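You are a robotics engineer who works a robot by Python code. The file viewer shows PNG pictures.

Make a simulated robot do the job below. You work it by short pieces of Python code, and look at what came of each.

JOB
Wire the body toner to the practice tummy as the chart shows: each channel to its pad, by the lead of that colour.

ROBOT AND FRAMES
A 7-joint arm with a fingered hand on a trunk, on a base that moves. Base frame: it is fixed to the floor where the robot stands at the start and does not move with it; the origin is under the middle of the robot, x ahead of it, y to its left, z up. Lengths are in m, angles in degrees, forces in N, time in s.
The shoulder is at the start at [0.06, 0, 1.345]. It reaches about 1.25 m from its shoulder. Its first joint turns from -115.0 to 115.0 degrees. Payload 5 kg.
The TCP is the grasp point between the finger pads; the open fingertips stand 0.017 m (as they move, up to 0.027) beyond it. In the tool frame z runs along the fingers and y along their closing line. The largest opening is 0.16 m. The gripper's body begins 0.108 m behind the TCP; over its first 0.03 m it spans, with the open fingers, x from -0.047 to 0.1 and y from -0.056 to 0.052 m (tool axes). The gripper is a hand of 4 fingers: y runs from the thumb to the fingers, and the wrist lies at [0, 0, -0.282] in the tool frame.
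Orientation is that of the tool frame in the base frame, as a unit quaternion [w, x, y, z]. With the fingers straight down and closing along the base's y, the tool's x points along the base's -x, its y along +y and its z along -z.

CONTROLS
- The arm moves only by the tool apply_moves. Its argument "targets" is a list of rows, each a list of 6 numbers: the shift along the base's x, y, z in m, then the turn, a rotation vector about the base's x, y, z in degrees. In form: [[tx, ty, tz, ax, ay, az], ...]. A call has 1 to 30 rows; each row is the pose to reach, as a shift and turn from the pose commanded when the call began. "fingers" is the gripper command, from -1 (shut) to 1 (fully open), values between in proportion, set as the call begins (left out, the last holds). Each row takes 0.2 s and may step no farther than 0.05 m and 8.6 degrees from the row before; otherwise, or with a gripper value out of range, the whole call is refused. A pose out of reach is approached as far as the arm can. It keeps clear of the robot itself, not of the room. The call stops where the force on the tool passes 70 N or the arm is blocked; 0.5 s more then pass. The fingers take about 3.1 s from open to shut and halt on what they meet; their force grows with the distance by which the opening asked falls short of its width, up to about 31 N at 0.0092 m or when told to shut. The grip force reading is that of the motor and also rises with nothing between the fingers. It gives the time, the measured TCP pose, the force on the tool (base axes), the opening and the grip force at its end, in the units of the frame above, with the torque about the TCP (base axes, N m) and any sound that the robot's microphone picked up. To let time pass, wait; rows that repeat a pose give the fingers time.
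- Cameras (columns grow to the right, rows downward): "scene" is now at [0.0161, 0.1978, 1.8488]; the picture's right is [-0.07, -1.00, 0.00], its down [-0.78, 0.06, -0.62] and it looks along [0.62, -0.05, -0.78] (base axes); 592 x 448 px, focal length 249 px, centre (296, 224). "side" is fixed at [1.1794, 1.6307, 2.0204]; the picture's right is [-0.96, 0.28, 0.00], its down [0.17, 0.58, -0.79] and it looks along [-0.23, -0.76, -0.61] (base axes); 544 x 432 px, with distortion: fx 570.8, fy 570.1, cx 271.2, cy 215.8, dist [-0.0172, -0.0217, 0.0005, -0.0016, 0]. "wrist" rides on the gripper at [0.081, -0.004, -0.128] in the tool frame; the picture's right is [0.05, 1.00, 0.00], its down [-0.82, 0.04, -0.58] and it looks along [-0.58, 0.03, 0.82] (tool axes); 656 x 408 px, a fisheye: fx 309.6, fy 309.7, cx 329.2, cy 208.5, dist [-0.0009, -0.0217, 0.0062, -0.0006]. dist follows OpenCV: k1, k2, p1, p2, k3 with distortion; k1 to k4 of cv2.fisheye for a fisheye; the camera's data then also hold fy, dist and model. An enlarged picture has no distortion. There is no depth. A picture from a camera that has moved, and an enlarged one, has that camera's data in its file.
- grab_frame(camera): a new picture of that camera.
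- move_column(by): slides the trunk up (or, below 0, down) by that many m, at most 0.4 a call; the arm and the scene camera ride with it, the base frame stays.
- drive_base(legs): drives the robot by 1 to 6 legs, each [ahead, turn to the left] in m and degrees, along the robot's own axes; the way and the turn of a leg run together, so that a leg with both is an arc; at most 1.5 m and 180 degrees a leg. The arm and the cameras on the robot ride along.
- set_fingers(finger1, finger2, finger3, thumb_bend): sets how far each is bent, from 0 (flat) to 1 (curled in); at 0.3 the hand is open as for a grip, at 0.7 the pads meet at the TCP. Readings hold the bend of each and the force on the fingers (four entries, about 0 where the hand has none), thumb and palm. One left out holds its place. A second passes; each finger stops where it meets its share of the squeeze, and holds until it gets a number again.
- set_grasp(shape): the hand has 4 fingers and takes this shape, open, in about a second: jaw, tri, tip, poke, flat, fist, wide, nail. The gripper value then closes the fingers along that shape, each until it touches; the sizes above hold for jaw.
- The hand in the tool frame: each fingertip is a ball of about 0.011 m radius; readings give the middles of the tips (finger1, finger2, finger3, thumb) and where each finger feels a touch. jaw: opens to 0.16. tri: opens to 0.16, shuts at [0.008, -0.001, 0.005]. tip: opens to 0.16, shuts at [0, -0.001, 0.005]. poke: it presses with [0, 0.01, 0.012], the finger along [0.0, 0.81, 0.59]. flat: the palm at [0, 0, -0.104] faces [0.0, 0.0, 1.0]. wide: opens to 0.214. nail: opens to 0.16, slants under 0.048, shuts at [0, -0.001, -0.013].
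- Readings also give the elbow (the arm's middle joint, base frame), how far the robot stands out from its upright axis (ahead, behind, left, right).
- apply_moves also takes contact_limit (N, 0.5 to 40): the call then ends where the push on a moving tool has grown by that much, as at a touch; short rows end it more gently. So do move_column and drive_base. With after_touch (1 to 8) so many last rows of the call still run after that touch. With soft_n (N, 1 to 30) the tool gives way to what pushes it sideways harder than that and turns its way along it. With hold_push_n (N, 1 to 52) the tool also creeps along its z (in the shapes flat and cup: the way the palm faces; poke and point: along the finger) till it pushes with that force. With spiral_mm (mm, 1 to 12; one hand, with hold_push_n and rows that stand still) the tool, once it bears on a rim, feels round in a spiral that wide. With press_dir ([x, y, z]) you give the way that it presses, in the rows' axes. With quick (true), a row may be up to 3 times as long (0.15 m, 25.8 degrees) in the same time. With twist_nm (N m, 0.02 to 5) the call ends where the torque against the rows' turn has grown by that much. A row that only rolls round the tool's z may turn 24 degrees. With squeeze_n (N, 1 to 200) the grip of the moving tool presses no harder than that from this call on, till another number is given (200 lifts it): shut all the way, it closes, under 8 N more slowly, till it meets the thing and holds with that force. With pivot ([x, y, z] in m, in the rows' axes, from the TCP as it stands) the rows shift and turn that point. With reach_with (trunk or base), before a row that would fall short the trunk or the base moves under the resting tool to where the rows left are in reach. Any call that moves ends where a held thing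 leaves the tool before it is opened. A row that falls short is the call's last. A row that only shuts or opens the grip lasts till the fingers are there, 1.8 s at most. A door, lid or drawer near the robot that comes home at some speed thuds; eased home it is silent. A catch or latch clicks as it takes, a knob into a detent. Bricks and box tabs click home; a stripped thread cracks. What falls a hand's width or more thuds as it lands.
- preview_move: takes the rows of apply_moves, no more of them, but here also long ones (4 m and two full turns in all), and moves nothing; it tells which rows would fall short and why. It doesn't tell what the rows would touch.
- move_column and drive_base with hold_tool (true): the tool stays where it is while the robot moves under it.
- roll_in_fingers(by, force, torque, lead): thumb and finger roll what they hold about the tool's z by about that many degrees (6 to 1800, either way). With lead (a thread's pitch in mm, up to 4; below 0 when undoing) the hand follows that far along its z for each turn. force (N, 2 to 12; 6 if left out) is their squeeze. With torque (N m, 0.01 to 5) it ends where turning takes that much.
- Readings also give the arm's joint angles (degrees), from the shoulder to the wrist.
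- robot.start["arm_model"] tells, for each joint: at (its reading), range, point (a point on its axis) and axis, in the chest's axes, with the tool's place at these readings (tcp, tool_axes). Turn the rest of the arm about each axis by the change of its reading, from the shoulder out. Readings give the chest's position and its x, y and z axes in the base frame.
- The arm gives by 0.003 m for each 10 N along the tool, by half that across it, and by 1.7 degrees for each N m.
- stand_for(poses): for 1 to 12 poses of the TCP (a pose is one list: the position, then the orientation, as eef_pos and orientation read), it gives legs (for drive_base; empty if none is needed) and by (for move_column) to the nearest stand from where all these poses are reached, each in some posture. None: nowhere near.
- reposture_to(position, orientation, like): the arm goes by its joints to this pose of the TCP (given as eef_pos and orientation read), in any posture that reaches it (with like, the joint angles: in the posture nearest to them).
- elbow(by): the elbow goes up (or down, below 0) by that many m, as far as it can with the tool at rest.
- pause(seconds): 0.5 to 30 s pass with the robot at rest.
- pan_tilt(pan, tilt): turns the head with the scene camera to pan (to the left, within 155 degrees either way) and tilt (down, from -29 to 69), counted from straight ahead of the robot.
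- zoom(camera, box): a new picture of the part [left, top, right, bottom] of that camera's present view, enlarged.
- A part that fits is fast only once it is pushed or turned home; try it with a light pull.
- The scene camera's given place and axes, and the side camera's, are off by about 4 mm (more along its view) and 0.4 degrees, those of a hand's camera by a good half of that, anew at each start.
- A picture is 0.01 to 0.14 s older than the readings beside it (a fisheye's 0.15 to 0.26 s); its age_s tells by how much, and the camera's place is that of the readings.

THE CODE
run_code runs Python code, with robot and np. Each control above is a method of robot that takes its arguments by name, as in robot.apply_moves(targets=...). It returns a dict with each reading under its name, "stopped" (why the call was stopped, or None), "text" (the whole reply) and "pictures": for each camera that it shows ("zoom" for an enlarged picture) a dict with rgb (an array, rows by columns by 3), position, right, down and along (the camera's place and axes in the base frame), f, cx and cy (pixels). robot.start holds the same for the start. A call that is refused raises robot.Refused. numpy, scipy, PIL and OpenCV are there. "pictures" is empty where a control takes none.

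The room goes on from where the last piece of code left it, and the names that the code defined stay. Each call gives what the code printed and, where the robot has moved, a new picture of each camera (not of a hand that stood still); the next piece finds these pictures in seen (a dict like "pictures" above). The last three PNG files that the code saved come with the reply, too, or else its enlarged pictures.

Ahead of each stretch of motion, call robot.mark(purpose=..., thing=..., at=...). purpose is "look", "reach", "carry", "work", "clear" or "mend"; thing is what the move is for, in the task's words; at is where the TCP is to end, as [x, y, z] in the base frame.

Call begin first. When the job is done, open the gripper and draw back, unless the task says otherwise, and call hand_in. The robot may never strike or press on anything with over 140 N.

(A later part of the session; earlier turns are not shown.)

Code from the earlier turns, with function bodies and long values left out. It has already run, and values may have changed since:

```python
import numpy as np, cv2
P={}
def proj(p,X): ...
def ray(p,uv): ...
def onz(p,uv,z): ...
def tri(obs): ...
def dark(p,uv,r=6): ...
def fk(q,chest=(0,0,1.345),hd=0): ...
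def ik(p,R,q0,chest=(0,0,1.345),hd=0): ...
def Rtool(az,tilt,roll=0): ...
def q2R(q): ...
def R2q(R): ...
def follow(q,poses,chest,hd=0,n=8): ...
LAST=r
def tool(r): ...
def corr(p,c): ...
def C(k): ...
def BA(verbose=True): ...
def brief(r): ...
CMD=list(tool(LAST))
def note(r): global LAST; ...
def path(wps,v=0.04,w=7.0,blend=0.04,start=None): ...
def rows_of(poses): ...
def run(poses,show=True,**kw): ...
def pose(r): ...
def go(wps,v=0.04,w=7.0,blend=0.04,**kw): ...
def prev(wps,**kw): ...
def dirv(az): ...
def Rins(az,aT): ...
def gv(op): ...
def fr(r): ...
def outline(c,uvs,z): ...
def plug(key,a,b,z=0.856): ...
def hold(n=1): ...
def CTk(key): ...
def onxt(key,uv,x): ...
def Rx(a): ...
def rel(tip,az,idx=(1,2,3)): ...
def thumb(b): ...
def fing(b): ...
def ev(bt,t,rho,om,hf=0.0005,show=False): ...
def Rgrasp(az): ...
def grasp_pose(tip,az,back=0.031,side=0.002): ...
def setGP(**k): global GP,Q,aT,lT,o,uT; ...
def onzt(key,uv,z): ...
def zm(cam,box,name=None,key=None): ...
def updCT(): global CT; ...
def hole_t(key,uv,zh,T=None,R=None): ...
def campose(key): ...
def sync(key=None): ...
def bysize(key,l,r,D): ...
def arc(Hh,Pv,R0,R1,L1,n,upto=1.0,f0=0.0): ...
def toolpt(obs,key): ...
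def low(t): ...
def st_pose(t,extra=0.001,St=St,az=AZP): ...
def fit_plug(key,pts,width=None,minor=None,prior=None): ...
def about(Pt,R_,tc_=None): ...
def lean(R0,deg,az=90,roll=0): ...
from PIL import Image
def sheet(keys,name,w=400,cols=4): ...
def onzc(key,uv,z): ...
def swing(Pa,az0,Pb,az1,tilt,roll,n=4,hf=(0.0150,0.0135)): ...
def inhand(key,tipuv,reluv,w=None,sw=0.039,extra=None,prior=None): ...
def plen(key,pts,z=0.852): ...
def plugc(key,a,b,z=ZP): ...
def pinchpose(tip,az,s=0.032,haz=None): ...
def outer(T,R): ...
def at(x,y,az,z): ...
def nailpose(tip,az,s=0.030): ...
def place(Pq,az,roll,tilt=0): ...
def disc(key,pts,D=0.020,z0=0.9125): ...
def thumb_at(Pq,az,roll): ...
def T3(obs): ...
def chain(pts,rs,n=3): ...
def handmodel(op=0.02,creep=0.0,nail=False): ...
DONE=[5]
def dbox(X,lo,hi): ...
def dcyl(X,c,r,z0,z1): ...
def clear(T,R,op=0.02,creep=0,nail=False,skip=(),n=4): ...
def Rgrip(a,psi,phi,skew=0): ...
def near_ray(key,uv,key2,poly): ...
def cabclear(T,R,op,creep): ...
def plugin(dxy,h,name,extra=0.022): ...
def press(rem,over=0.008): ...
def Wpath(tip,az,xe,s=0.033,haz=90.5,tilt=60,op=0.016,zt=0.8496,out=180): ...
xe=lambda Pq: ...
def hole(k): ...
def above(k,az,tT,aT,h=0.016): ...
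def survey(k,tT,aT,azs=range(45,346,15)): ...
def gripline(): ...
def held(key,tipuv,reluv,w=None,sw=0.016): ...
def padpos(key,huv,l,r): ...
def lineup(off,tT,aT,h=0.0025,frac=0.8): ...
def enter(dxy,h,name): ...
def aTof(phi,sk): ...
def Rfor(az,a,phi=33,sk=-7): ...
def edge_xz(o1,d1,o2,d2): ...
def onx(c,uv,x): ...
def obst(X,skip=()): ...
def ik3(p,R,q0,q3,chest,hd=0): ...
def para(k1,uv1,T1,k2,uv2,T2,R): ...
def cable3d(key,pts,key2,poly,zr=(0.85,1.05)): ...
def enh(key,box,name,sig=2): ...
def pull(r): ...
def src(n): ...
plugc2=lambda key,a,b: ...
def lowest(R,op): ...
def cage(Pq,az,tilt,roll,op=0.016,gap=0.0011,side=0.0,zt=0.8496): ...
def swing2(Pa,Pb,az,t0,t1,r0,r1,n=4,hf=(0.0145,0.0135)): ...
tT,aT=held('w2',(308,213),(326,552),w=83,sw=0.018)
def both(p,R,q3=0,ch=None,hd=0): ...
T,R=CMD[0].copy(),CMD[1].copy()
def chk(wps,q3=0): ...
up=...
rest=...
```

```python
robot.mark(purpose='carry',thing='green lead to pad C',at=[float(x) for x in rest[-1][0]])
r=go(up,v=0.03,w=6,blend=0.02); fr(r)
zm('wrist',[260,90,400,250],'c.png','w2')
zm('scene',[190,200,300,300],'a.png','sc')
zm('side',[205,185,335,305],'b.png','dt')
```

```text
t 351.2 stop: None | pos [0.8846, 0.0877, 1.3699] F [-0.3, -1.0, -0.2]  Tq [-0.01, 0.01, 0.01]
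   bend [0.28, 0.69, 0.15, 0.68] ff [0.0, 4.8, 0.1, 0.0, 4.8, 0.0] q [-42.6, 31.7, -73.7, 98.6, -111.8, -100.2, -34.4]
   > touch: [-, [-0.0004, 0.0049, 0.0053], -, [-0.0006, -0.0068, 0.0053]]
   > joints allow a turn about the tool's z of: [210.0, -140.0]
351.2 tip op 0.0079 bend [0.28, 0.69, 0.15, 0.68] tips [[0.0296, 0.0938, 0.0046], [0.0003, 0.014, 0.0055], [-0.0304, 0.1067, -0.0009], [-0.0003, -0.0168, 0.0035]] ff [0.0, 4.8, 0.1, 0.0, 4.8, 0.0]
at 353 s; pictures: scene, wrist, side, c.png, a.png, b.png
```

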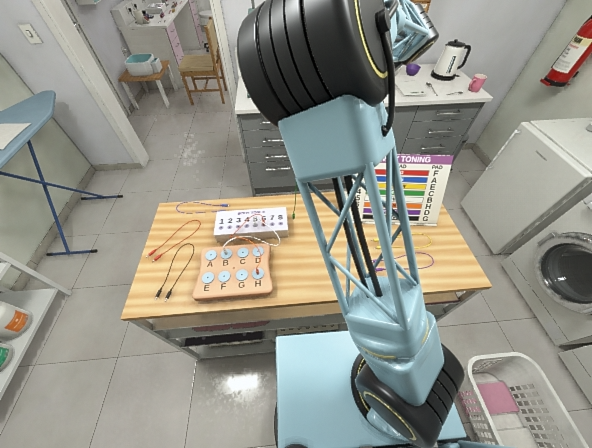

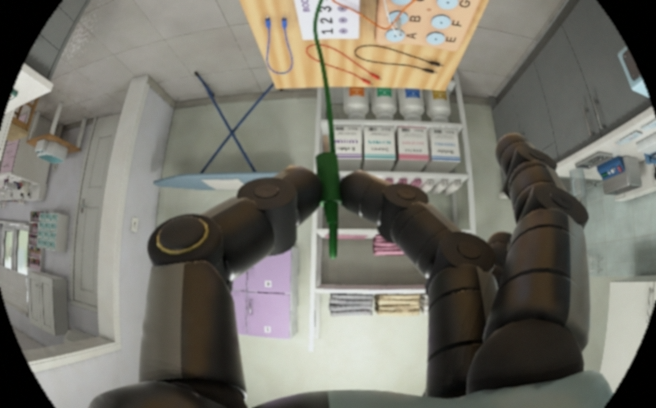

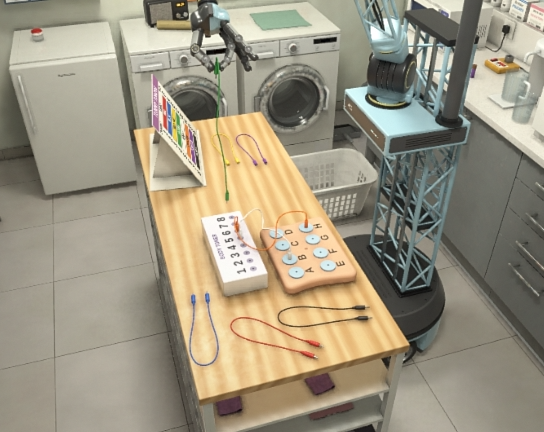

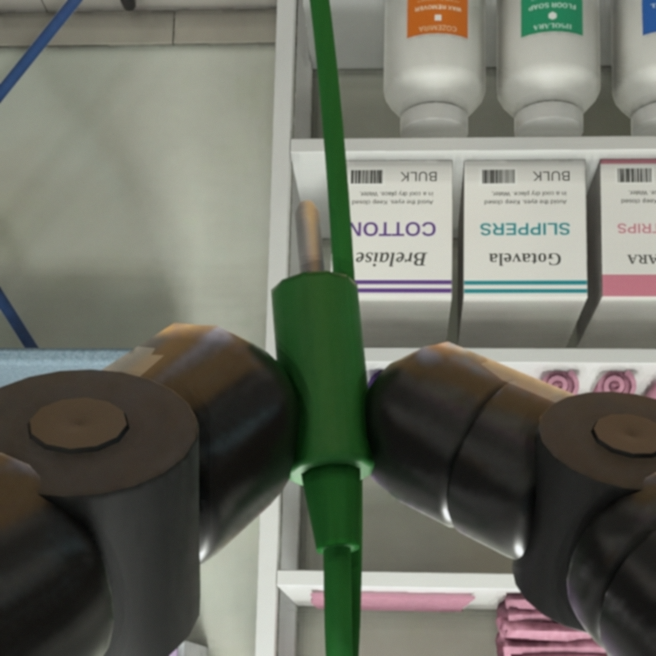

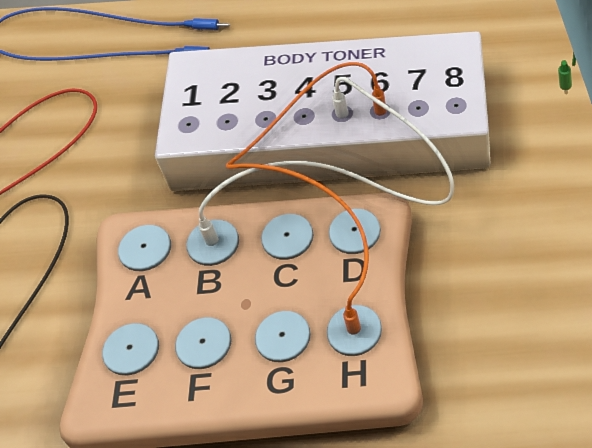

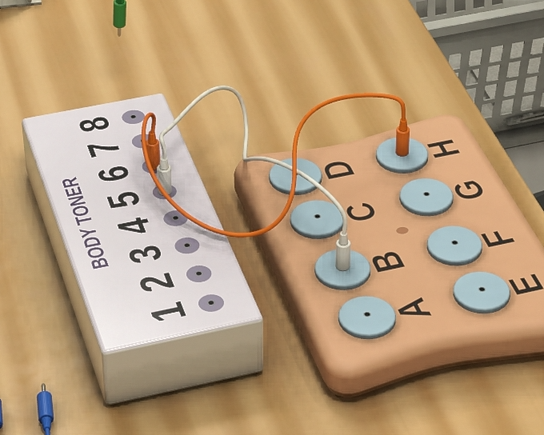

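```python
o_sc=[(350,298),(362,280),(366,255),(362,230),(345,200),(320,183),(290,172),(260,167),(228,165),(240,152),(265,127),(295,97),(325,72),(355,63),(375,72),(381,88)]
o_sd=[(403,118),(398,104),(375,96),(345,97),(315,108),(298,130),(294,165),(293,200),(282,225),(250,234),(215,230),(185,213),(160,185),(146,150),(144,125),(150,114),(153,130)]
w_sc=[(203,215),(206,197),(225,178),(260,166),(300,161),(340,167),(380,182),(415,198),(440,203),(453,185),(445,158),(415,125),(385,100),(360,83),(342,78),(338,88)]
w_sd=[(344,230),(343,210),(325,183),(295,165),(265,158),(245,158),(246,130),(243,100),(228,87),(200,97),(175,120),(163,140),(163,158)]
print(T3([('sc',(287,234)),('dt',(317,216))]),hole('C'))
print(T3([('sc',(304,116)),('dt',(176,217))]),hole(4))
def match(k1,p1,k2,p2,n=120):
    """order-keeping match of two image polylines; returns 3D points"""
    def rs(p):
        p=np.array(p,float); s=np.r_[0,np.cumsum(np.linalg.norm(np.diff(p,axis=0),axis=1))]
        from scipy.interpolate import CubicSpline
        return CubicSpline(s,p)(np.linspace(0,s[-1],n))
    a,b=rs(p1),rs(p2); c1,c2=C(k1),C(k2)
    D1=np.array([ray(c1,u)[1] for u in a]); D2=np.array([ray(c2,u)[1] for u in b]); o1,o2=c1['position'],c2['position']
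    N=np.cross(D1[:,None],D2[None]); E_=np.abs(N@(o2-o1))/np.linalg.norm(N,axis=2)
    A_=np.full((n+1,n+1),9e9); A_[0,0]=0
    for i in range(n):
        for j in range(n): A_[i+1,j+1]=E_[i,j]+0.0004+min(A_[i,j],A_[i,j+1],A_[i+1,j])
    i=j=n; out=[]
    while i>0 and j>0:
        out.append(tri([(c1,a[i-1]),(c2,b[j-1])])[0]); k=np.argmin([A_[i-1,j-1],A_[i-1,j],A_[i,j-1]])
        i,j=[(i-1,j-1),(i-1,j),(i,j-1)][k]
    X=np.array(out[::-1]); from scipy.ndimage import gaussian_filter1d as gf
    X=gf(X,2.5,axis=0,mode='nearest'); print('len',np.linalg.norm(np.diff(X,axis=0),axis=1).sum()); return X
CB={'o':match('sc',o_sc,'dt',o_sd),'w':match('sc',w_sc,'dt',w_sd)}
for k in CB: print(k,np.round(CB[k][::10],3).tolist())
def cabrep(T,R,op=0.008,creep=1,n=4):
    out=[]
    for part,S in handmodel(op,creep).items():
        X=T+S[:,:3]@R.T
        for k,Y in CB.items(): out.append((round(float((np.linalg.norm(X[:,None]-Y[None],axis=2)-S[:,3:4]).min()*1e3-2)),part,k))
    return sorted(out)[:n]
tT,aT=held('w2',(307,201),(337,550),w=85,sw=0.018)
for az in range(150,316,15):
    T_,R_=above('C',az,tT,aT,-0.0155); print(az,clear(T_,R_,0.008,1,n=2),cabrep(T_,R_))
```

```text
[0.7683 0.3689 0.8962] [0.0002 0.0002]
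[0.7683 0.3689 0.8962] [0.7686 0.3694 0.8965]
[0.887  0.3563 0.9138] [0.0001 0.0001]
[0.887  0.3563 0.9138] [0.8878 0.3565 0.9132]
len 0.4411946262952732
len 0.4540840356606769
o [[0.674, 0.307, 0.939], [0.691, 0.294, 0.951], [0.722, 0.294, 0.957], [0.755, 0.307, 0.958], [0.771, 0.332, 0.968], [0.786, 0.361, 0.969], [0.796, 0.392, 0.962], [0.81, 0.415, 0.945], [0.835, 0.412, 0.929], [0.862, 0.395, 0.925], [0.884, 0.372, 0.932], [0.898, 0.347, 0.947], [0.902, 0.32, 0.964], [0.891, 0.288, 0.969]]
w [[0.767, 0.434, 0.937], [0.768, 0.428, 0.957], [0.778, 0.413, 0.97], [0.79, 0.39, 0.969], [0.802, 0.36, 0.959], [0.812, 0.33, 0.938], [0.812, 0.3, 0.917], [0.805, 0.27, 0.899], [0.794, 0.238, 0.891], [0.789, 0.223, 0.91], [0.805, 0.222, 0.933], [0.832, 0.241, 0.945], [0.857, 0.262, 0.947], [0.873, 0.286, 0.956], [0.885, 0.313, 0.966]]
tip [ 0.0192 -0.0046  0.0316] phi 38.6 skew -6.5 s 32.9 res [0.6 2. ] G [-0.0008 -0.0009  0.0057]
150 [(2.5, 'f2', 'plugB'), (2.7, 'f1', 'tummy')] [(-5, 'f2', 'w'), (15, 'f3', 'o'), (15, 'f3', 'w'), (18, 'th', 'o')]
165 [(-0.3, 'f1', 'pads'), (2.7, 'f1', 'tummy')] [(2, 'th', 'o'), (8, 'f2', 'w'), (12, 'f3', 'w'), (26, 'f1', 'w')]
180 [(2.7, 'f1', 'tummy'), (2.7, 'th', 'pads')] [(-14, 'th', 'o'), (13, 'f3', 'w'), (20, 'f2', 'w'), (26, 'palm', 'o')]
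195 [(2.7, 'f1', 'tummy'), (2.7, 'th', 'pads')] [(-18, 'th', 'o'), (17, 'f3', 'w'), (19, 'palm', 'o'), (26, 'cam', 'o')]
210 [(-2.1, 'f1', 'pads'), (2.7, 'f1', 'tummy')] [(-10, 'th', 'o'), (17, 'cam', 'o'), (20, 'palm', 'o'), (22, 'th', 'w')]
225 [(-1.9, 'f1', 'pads'), (2.7, 'f1', 'tummy')] [(1, 'th', 'o'), (10, 'th', 'w'), (20, 'palm', 'o'), (25, 'cam', 'o')]
240 [(-2.3, 'f1', 'pads'), (2.7, 'f1', 'tummy')] [(-2, 'th', 'w'), (13, 'th', 'o'), (15, 'f1', 'o'), (24, 'palm', 'o')]
255 [(-2.3, 'f1', 'pads'), (0.5, 'f1', 'plugH')] [(-12, 'th', 'w'), (1, 'f1', 'o'), (17, 'th', 'o'), (24, 'f2', 'o')]
270 [(-5.3, 'f1', 'plugH'), (-0.1, 'f1', 'pads')] [(-12, 'th', 'w'), (-11, 'f1', 'o'), (8, 'cam', 'w'), (12, 'f2', 'o')]
285 [(-2.3, 'f1', 'pads'), (-1.9, 'f1', 'plugH')] [(-7, 'f1', 'o'), (-5, 'cam', 'w'), (-4, 'th', 'w'), (2, 'f2', 'o')]
300 [(2.7, 'f1', 'tummy'), (2.7, 'th', 'pads')] [(-8, 'f2', 'o'), (-5, 'cam', 'w'), (4, 'th', 'w'), (7, 'f1', 'o')]
315 [(-18.2, 'cam', 'plug6'), (2.7, 'f1', 'tummy')] [(-20, 'cam', 'o'), (-12, 'f2', 'o'), (-5, 'cam', 'w'), (0, 'f3', 'o')]
at 353 s; pictures: none, as the robot has not moved
```

```python
aI=aTof(37,-6.5)
hv=above('C',230,tT,aI,0.016)
rest=[(np.array([0.515,0.56,1.42]),Rins(278,aTof(44,-4))),(np.array([0.52,0.56,1.17]),Rins(262,aTof(40,-4))),(hv[0]+[-0.06,0.05,0.025],Rins(236,aI)),hv]
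txt=robot.preview_move(targets=rows_of(path(rest,v=0.06,w=9)[::-1][:30][::-1]))['text']; print(txt)
if txt.startswith('every'):
    robot.mark(purpose='carry',thing='green lead to pad C',at=[float(x) for x in hv[0]])
    r=go(rest,v=0.033,w=6,blend=0.05,squeeze_n=22); fr(r)
    zm('wrist',[270,80,390,240],'c.png','w2')
    zm('scene',[150,220,300,340],'a.png','sc')
    zm('side',[225,185,385,335],'b.png','dt')
```

```text
every row is in reach
fingertips at the last pose, as now bent (base frame): [[0.678, 0.403, 0.939], [0.76, 0.375, 0.946], [0.697, 0.444, 0.981], [0.783, 0.357, 0.944]]
t 367.5 stop: None | pos [0.7684, 0.3659, 0.9465] F [-0.2, 0.0, -0.1]  Tq [0.02, -0.04, -0.01]
   bend [0.28, 0.69, 0.27, 0.68] ff [0.1, 9.0, 0.0, 0.0, 8.2, 0.0] q [-56.6, 43.3, -34.2, 131.0, -58.0, -46.2, -43.4]
   > touch: [-, [0.0001, 0.005, 0.0052], -, [-0.0002, -0.007, 0.0052]]
   > joints allow a turn about the tool's z of: [360.0, -170.0]
367.5 tip op 0.0066 bend [0.28, 0.69, 0.27, 0.68] tips [[0.0304, 0.0939, 0.0046], [0.0003, 0.014, 0.0055], [-0.0302, 0.0942, 0.0051], [0.0, -0.0158, 0.0038]] ff [0.1, 9.0, 0.0, 0.0, 8.2, 0.0]
at 369 s; pictures: scene, wrist, side, c.png, a.png, b.png
```

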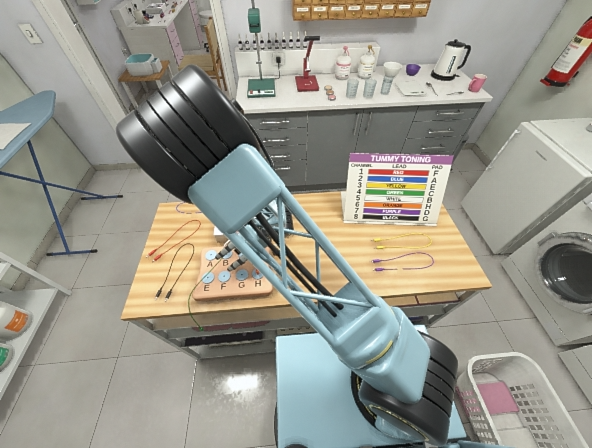

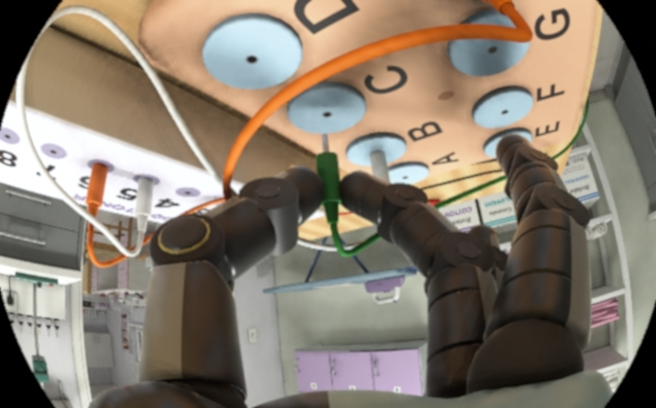

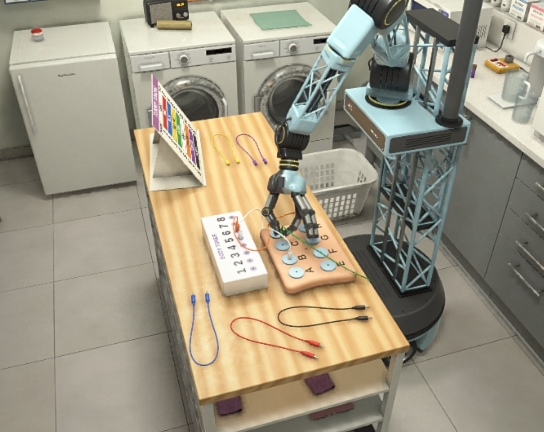

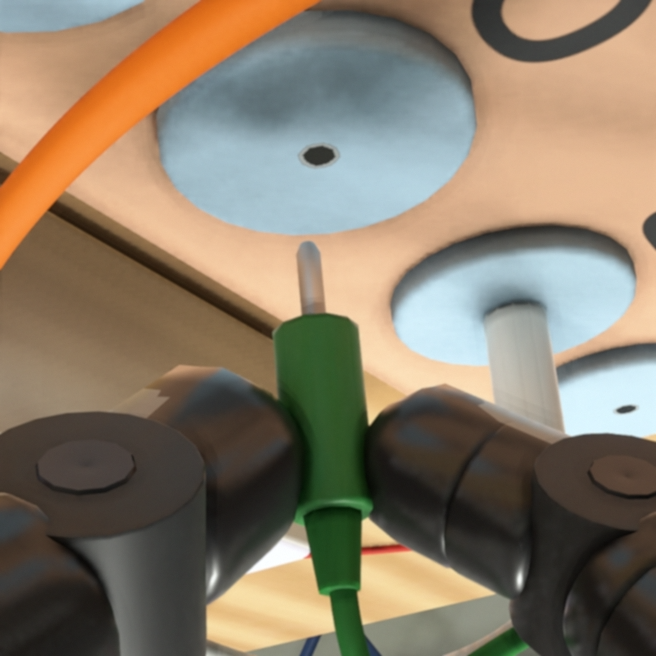

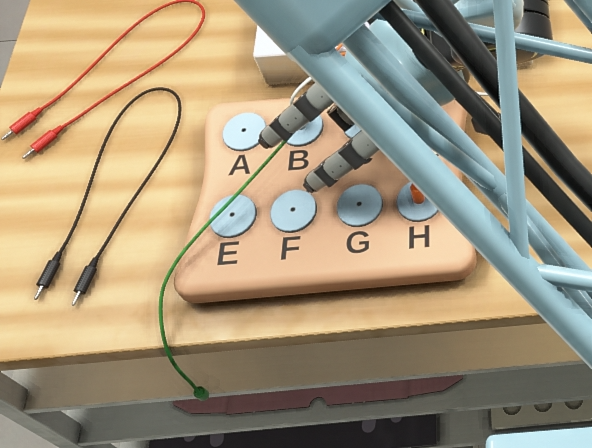

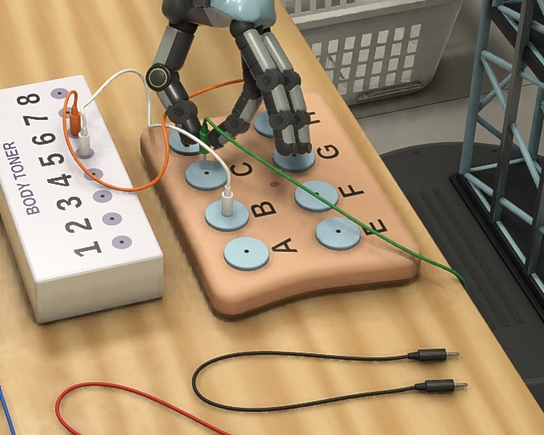

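```python
tT,aT=held('w2',(308,241),(338,592),w=84,sw=0.018)
T,R=CMD
Hh=padpos('w2',(319,155),(156,135),(475,122)); tw=T+R@tT
print('hole',Hh,'tip',tw,'off mm',(tw-Hh)*1e3,'axis',R@aT)
print('by level',onzc('w2',(319,155),0.8965))
zm('side',[275,230,300,252],'b.png','dz')
```

```text
tip [ 0.0199 -0.0045  0.0309] phi 39.7 skew -6.5 s 32.6 res [0.9 2.7] G [-0.0001 -0.001   0.0055]
hole [0.7669 0.372  0.8973] tip [0.768  0.3687 0.9127] off mm [ 1.1141 -3.3654 15.3499] axis [-0.026  -0.0387 -0.9989]
by level [0.7675 0.3731 0.8965]
at 373 s; pictures: b.png
```

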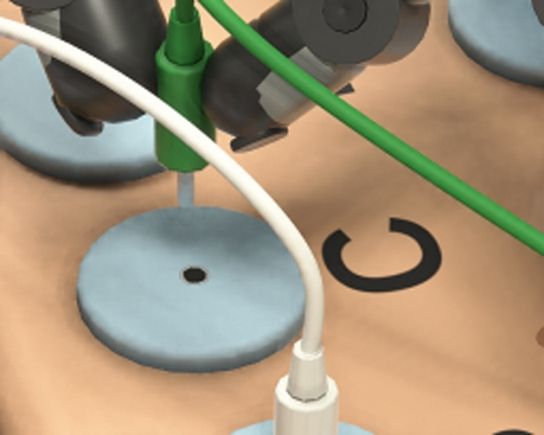

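```python
a=T3([('w2',(308,241)),('dz',(186,211))]); b=T3([('w2',(319,155)),('dz',(194,275))]); print((a-b)*1e3)
c=T3([('w2',(338,592)),('dz',(186,20))]); print((a-c)/np.linalg.norm(a-c),np.linalg.norm(a-c))
Image.fromarray(P['dz']['rgb'][150:300,120:270]).resize((750,750),Image.BICUBIC).save('b.png')
```

```text
[0.7691 0.366  0.9099] [0. 0.]
[0.7678 0.3684 0.8953] [0.0003 0.0003]
[ 1.3242 -2.426  14.6586]
[0.7707 0.3686 0.9598] [0.0001 0.0001]
[-0.0313 -0.0533 -0.9981] 0.04993662606441942
at 373 s; pictures: b.png
```

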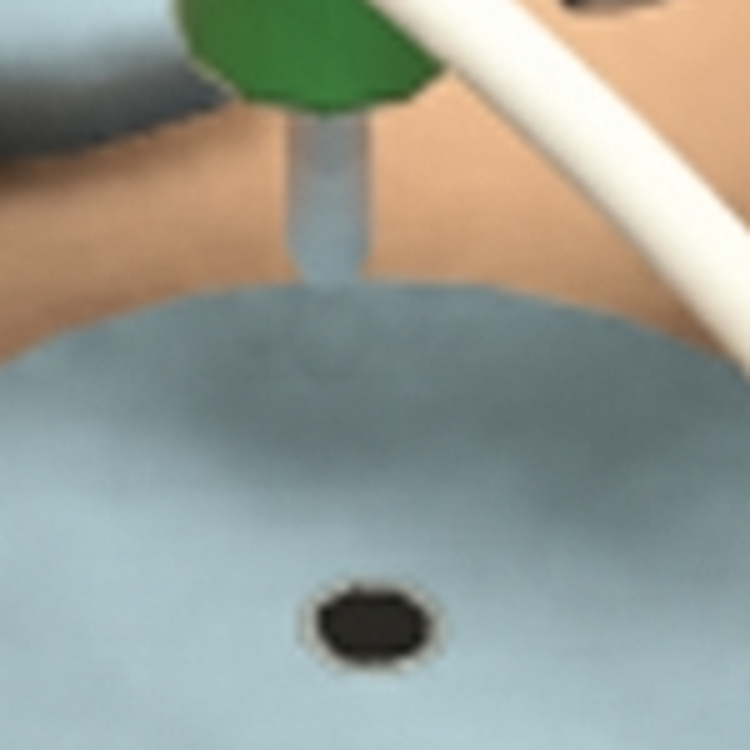

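```python
r=lineup([0.0013,-0.0027,0.0148],tT,aT,h=0.003,frac=0.35)
zm('wrist',[295,100,360,165],'c.png','w2')
zm('side',[275,230,300,252],'b.png','dz')
```

```text
t 374.5 stop: None | pos [0.7675, 0.3671, 0.9374] F [0.4, 0.0, 0.1]  Tq [0.01, 0.02, -0.03]
   bend [0.28, 0.69, 0.27, 0.68] ff [0.0, 10.0, 0.0, 0.0, 9.6, 0.0] q [-56.2, 45.0, -33.5, 130.9, -55.7, -48.0, -45.1]
   > touch: [-, [0.0003, 0.0052, 0.0052], -, [0.0001, -0.0068, 0.0053]]
   > joints allow a turn about the tool's z of: [360.0, -170.0]
at 375 s; pictures: scene, wrist, side, c.png, b.png
```

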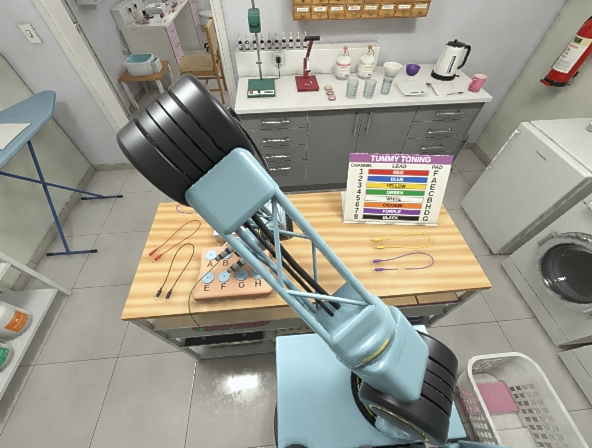

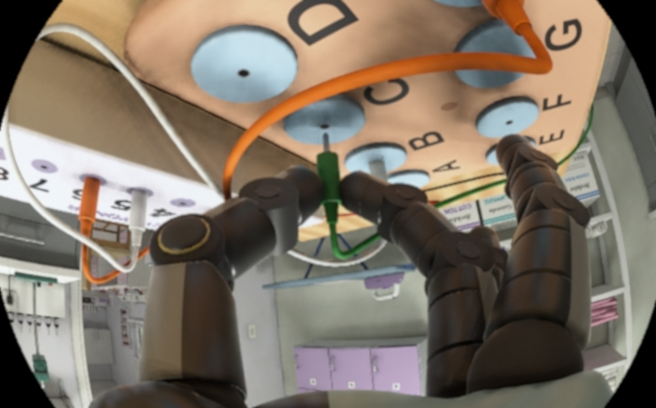

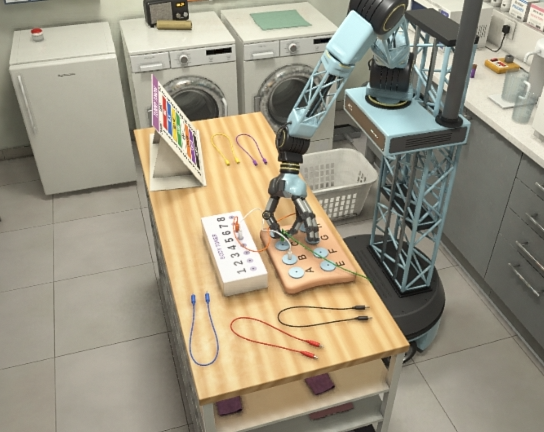

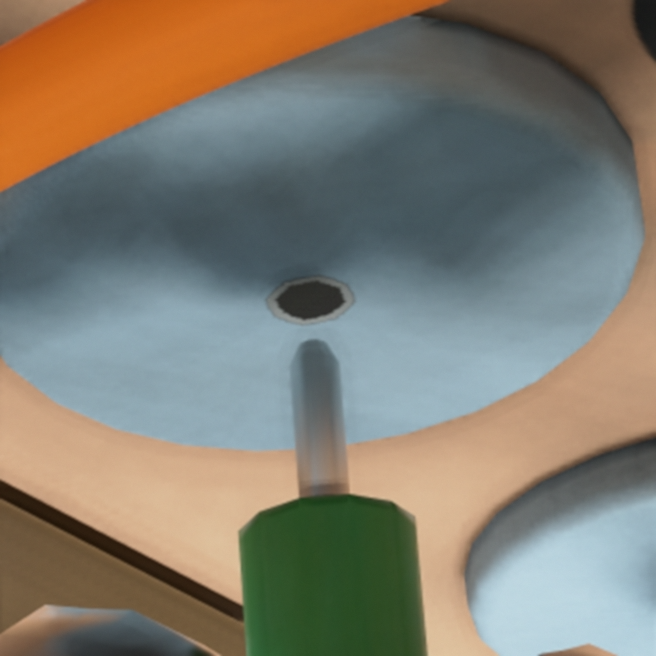

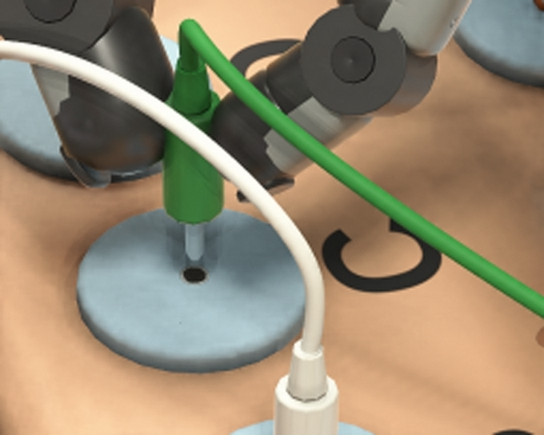

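```python
a=T3([('w2',(314,340)),('dz',(194,262))]); b=T3([('w2',(310,300)),('dz',(194,275))]); off=a-b; print(off*1e3)
if np.linalg.norm(off[:2])<0.0015:
    r,dep=enter(-off[:2]*0.7,off[2],'green plug into pad C')
```

```text
[0.7674 0.3683 0.8983] [0.0007 0.0007]
[0.7675 0.3684 0.8951] [0.0006 0.0006]
[-0.0419 -0.1281  3.1815]
t 376.4 stop: None | pos [0.768, 0.3677, 0.931] F [-0.1, -1.2, 0.5]  Tq [0.0, 0.0, -0.01]
   bend [0.28, 0.69, 0.27, 0.68] ff [0.0, 9.9, 0.0, 0.1, 9.8, 0.0] q [-56.0, 45.8, -33.2, 130.7, -54.9, -48.5, -45.6]
   > touch: [-, [-0.0001, 0.0051, 0.0056], -, [-0.0004, -0.0066, 0.0051]]
   > joints allow a turn about the tool's z of: [360.0, -170.0]
depth 4.0 mm [0.0, 9.9, 0.0, 0.1, 9.8, 0.0]
at 376 s; pictures: scene, wrist, side
```

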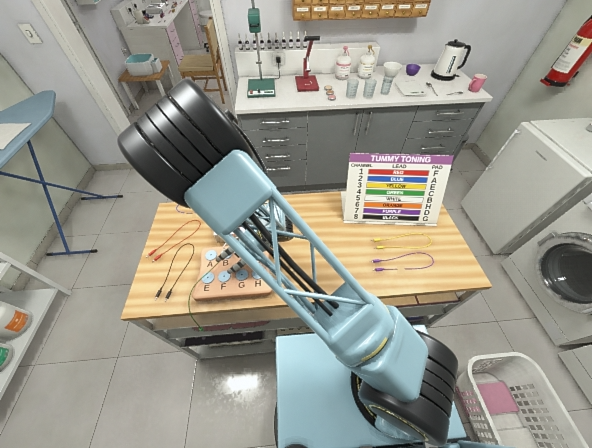

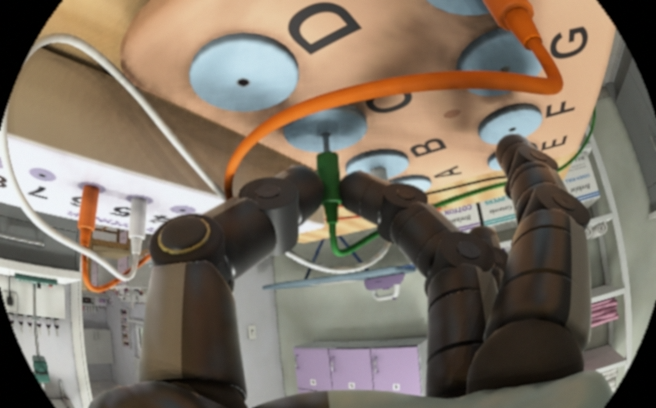

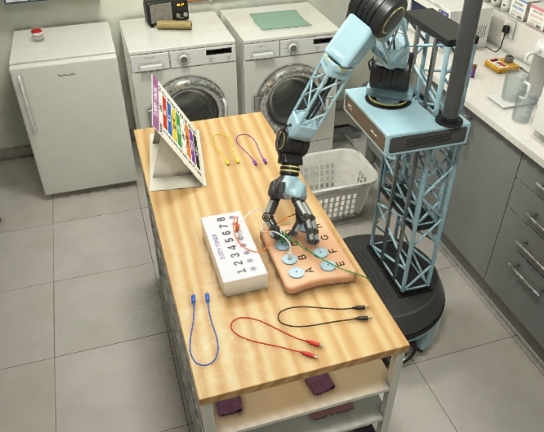

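```python
r=press(0.010,0.0075)
zm('wrist',[270,80,390,240],'c.png','w2')
zm('side',[275,230,300,252],'b.png','dz')
```

```text
t 377.9 stop: None | pos [0.7673, 0.3668, 0.9166] F [-0.6, 1.1, 8.9]  Tq [0.03, -0.02, 0.0]
   bend [0.27, 0.69, 0.27, 0.68] ff [0.0, 24.0, 0.1, 0.0, 22.9, 0.0] q [-56.3, 48.0, -33.4, 130.4, -53.2, -50.2, -46.5]
   > touch: [-, [0.0001, 0.0059, 0.0051], -, [0.0003, -0.0063, 0.0036]]
   > joints allow a turn about the tool's z of: [360.0, -170.0]
   > heard: snap
377.9 tip op 0.0072 bend [0.27, 0.69, 0.27, 0.68] tips [[0.0297, 0.0958, 0.0041], [0.0003, 0.014, 0.0055], [-0.0297, 0.0934, 0.0035], [-0.0001, -0.0145, 0.0028]] ff [0.0, 24.0, 0.1, 0.0, 22.9, 0.0]
at 378 s; pictures: scene, wrist, side, c.png, b.png
```

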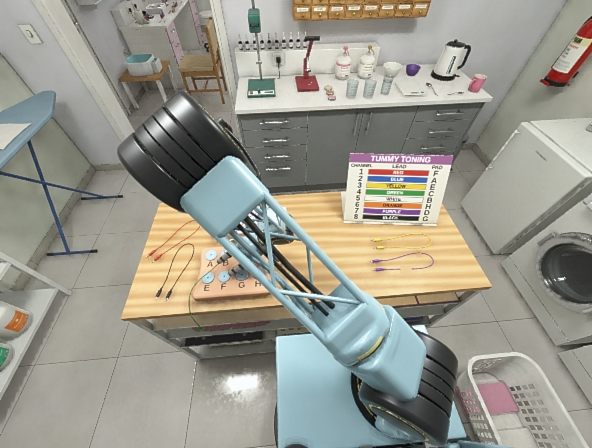

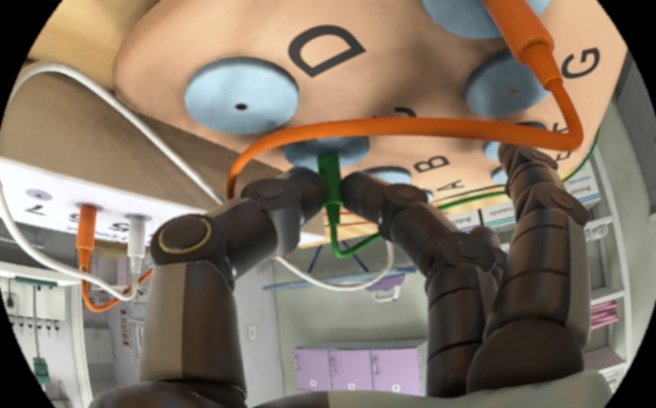

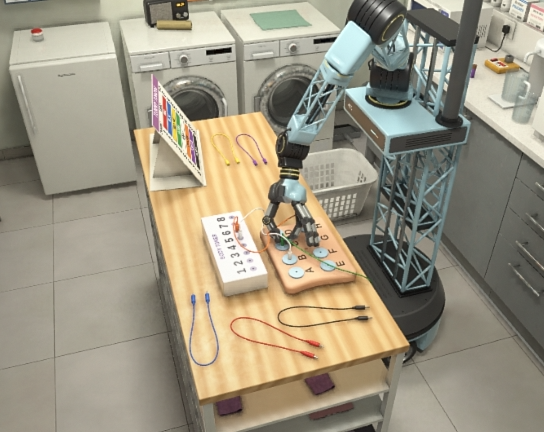

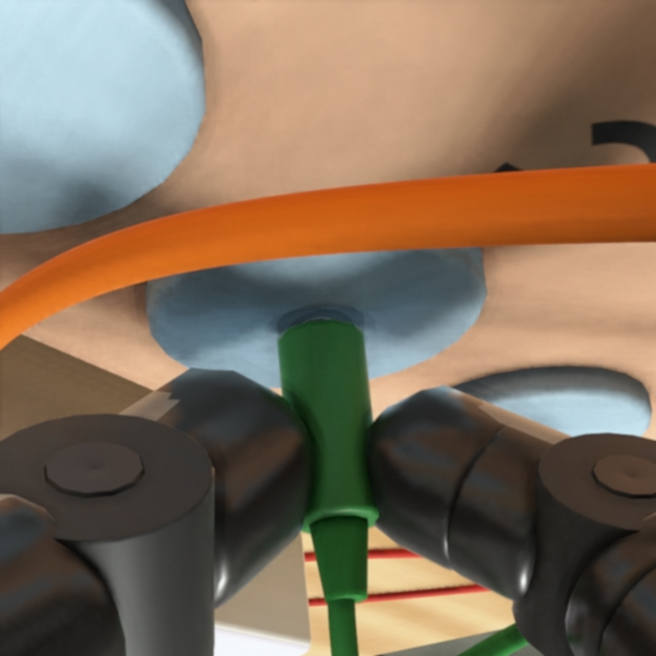

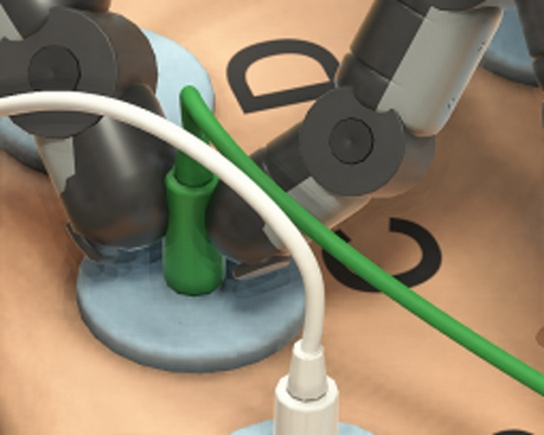

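```python
def pull(r,extra=0.0019):
    f=r['wrist_force'][2]; T,R=CMD[0].copy(),CMD[1].copy(); up=max(f,0)*0.00044+extra
    r=run([(T+[0,0,d],R) for d in (up*0.5,up,up)],show=False); print('pull',r['wrist_force'],r['stopped'],[l for l in r['text'].split('\n') if 'heard' in l]); return r
robot.mark(purpose='work',thing='green plug in pad C: light pull',at=[float(x) for x in CMD[0]+[0,0,0.006]])
r=pull(r)
zm('side',[275,230,300,252],'b.png','dz')
zm('scene',[175,295,235,345],'a.png','sc')
```

```text
pull [-1.2, -0.9, 0.2] None []
at 379 s; pictures: scene, wrist, side, b.png, a.png
```

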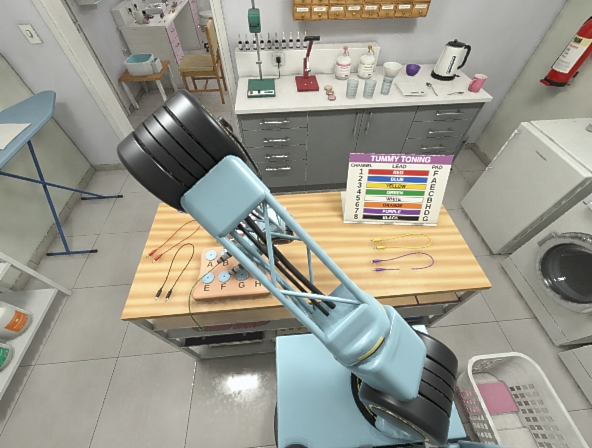

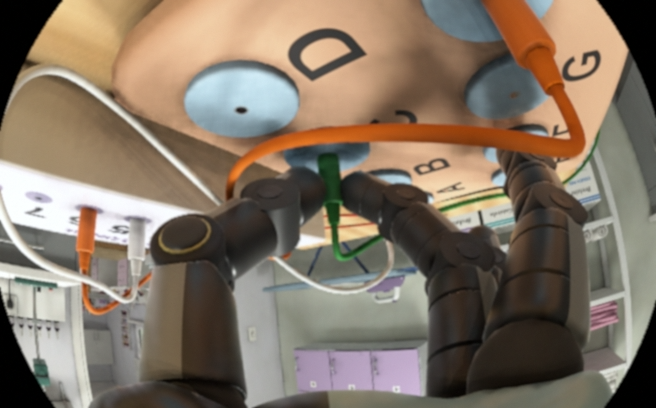

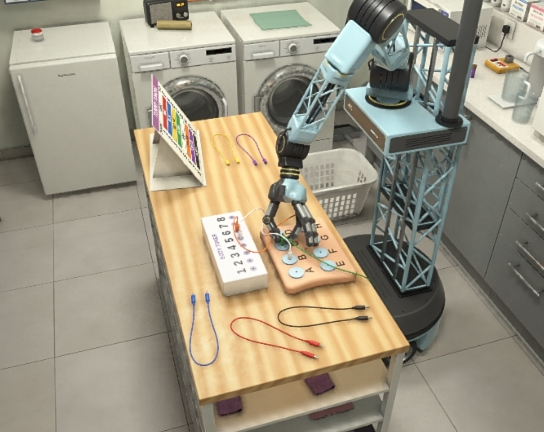

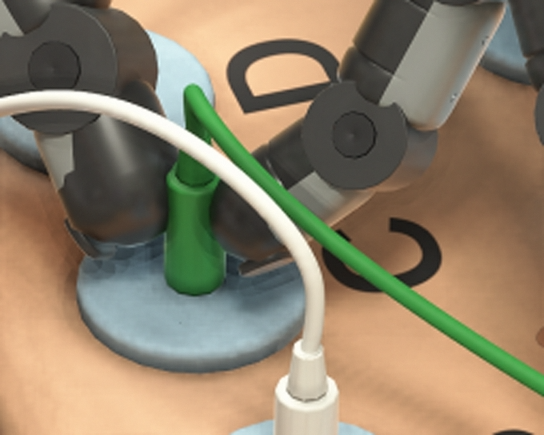

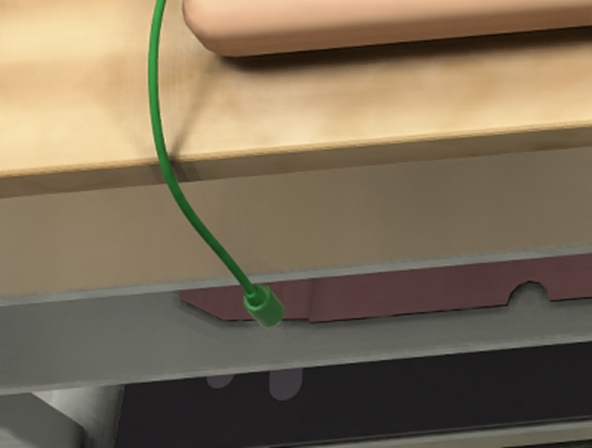

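```python
T,R=CMD[0].copy(),CMD[1].copy()
r=run([(T+[0,0,d],R) for d in (0.0014,0.0014)])
zm('side',[275,230,300,252],'b.png','dz')
for x in (0.55,0.54,0.53): print(x,onx(C('sc'),(253,293),x),onx(C('sc'),(258,298),x))
print(onz(C('sc'),(165,163),0.852))
```

```text
t 379.8 stop: None | pos [0.7664, 0.3671, 0.9195] F [-2.1, -0.9, -4.7]  Tq [-0.01, -0.01, -0.05]
   bend [0.27, 0.69, 0.27, 0.68] ff [0.1, 16.8, 0.0, 0.0, 16.6, 0.0] q [-56.3, 47.5, -33.4, 130.5, -53.7, -49.6, -46.2]
   > touch: [-, [0.0, 0.0049, 0.0044], -, [0.0005, -0.0073, 0.0051]]
   > joints allow a turn about the tool's z of: [360.0, -170.0]
0.55 [0.55   0.5638 0.6951] [0.55   0.5639 0.6873]
0.54 [0.54   0.5525 0.7276] [0.54   0.5526 0.7201]
0.53 [0.53   0.5411 0.7602] [0.53   0.5412 0.7529]
[0.555  0.5521 0.852 ]
at 380 s; pictures: scene, wrist, side, b.png
```

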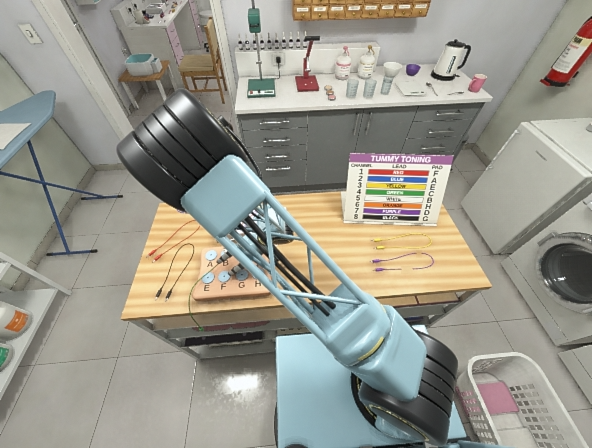

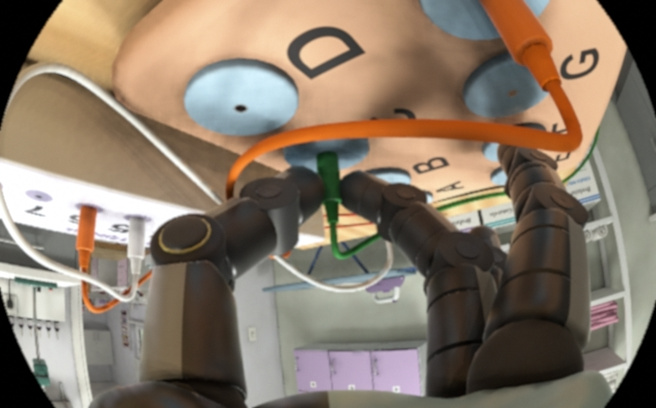

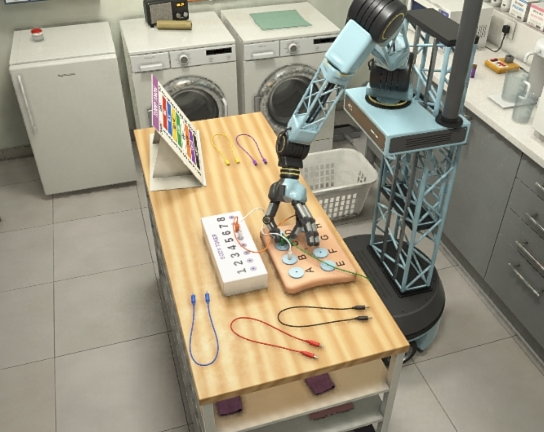

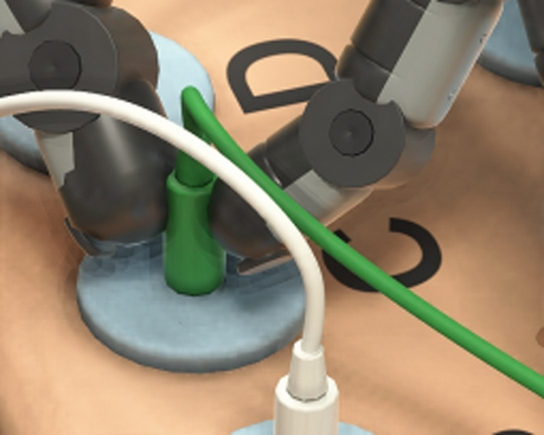

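```python
def pull(r,extra=0.003):
    f=r['wrist_force'][2]; T,R=CMD[0].copy(),CMD[1].copy(); up=max(f,0)*0.00044+extra
    r=run([(T+[0,0,d],R) for d in (up*0.5,up,up)],show=False); print('pull',r['wrist_force'],r['stopped'],[l for l in r['text'].split('\n') if 'heard' in l]); return r
def ok(wps,**kw):
    ps=path(wps,**kw); ps=ps[::-1][::int(np.ceil(len(ps)/30))][::-1]
    t=robot.preview_move(targets=rows_of(ps))['text'].split('\n')[0]; print(t); return t.startswith('every')
def release(op=0.03,dz=0.0012):
    T,R=CMD[0].copy(),CMD[1].copy(); Tn=T-[0,0,dz]
    return run([(Tn,R)]*3,fingers=gv(op),squeeze_n=200,show=False)
DONE.append('C')
T,R=CMD[0].copy(),CMD[1].copy()
aG=aTof(33,-4); Rg=Rins(190,aG); Tg=np.array([0.54,0.552,0.715])
pre=(Tg-0.055*Rg[:,2]+[-0.012,0,0],Rg)
wps=[(T-R[:,2]*0.05+[0,0,0.005],R),(np.array([0.62,0.42,1.04]),Rins(215,aG)),(np.array([0.475,0.54,0.93]),Rins(195,aG)),pre]
chk(wps,-25); print(clear(Tg,Rg,0.03),clear(*pre,0.03))
if ok(wps):
    robot.mark(purpose='clear',thing='green plug in pad C',at=[float(x) for x in wps[0][0]])
    r=release(); fr(r)
    ps=path(wps,v=0.03,w=6,blend=0.025)
    r=run(ps[:4],show=False)
    robot.mark(purpose='reach',thing='free green plug',at=[float(x) for x in Tg])
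    r=run(ps[4:])
    zm('wrist',[250,40,410,240],'c.png','w2')
    zm('scene',[175,295,235,345],'a.png','sc')
```

```text
[0.75 0.34 0.96] [[-47, 37, -25, 135, -56, -42, -52], [-47, 37, -25, 135, 124, 42, 128]]
[0.62 0.42 1.04] [[-75, 21, -25, 142, -12, -15, -59], [-75, 21, -25, 142, 168, 15, 121]]
[0.48 0.54 0.93] [[-104, 42, -25, 130, -107, 14, 87], [-104, 42, -25, 130, 73, -14, -93]]
[0.5  0.54 0.76] [[-103, 64, -25, 120, 41, -15, -49], [-103, 64, -25, 120, -139, 15, 131]]
[(23.4, 'th', 'shelf1'), (31.2, 'palm', 'table'), (32.3, 'f2', 'shelf1'), (39.6, 'f3', 'table')] [(56.8, 'th', 'table'), (60.9, 'f3', 'table'), (73.7, 'f2', 'table'), (75.7, 'palm', 'table')]
every row is in reach
380.9 tip op 0.0329 bend [0.02, 0.62, 0.02, 0.62] tips [[0.0304, 0.1237, -0.0148], [-0.0001, 0.026, 0.0059], [-0.0299, 0.1243, -0.0154], [0.0004, -0.0277, 0.0033]] ff [0.1, 0.1, 0.0, 0.0, 0.1, 0.0]
t 389.4 stop: None | pos [0.5016, 0.5405, 0.7619] F [0.0, -0.3, 1.2]  Tq [0.03, -0.03, 0.03]
   bend [0.02, 0.62, 0.02, 0.62] ff [0.0, 0.1, 0.0, 0.0, 0.0, 0.0] q [-73.5, 59.9, 7.0, 120.1, 62.7, -38.2, -87.9]
   > joints allow a turn about the tool's z of: [310.0, -110.0]
at 389 s; pictures: scene, wrist, side, c.png, a.png
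```

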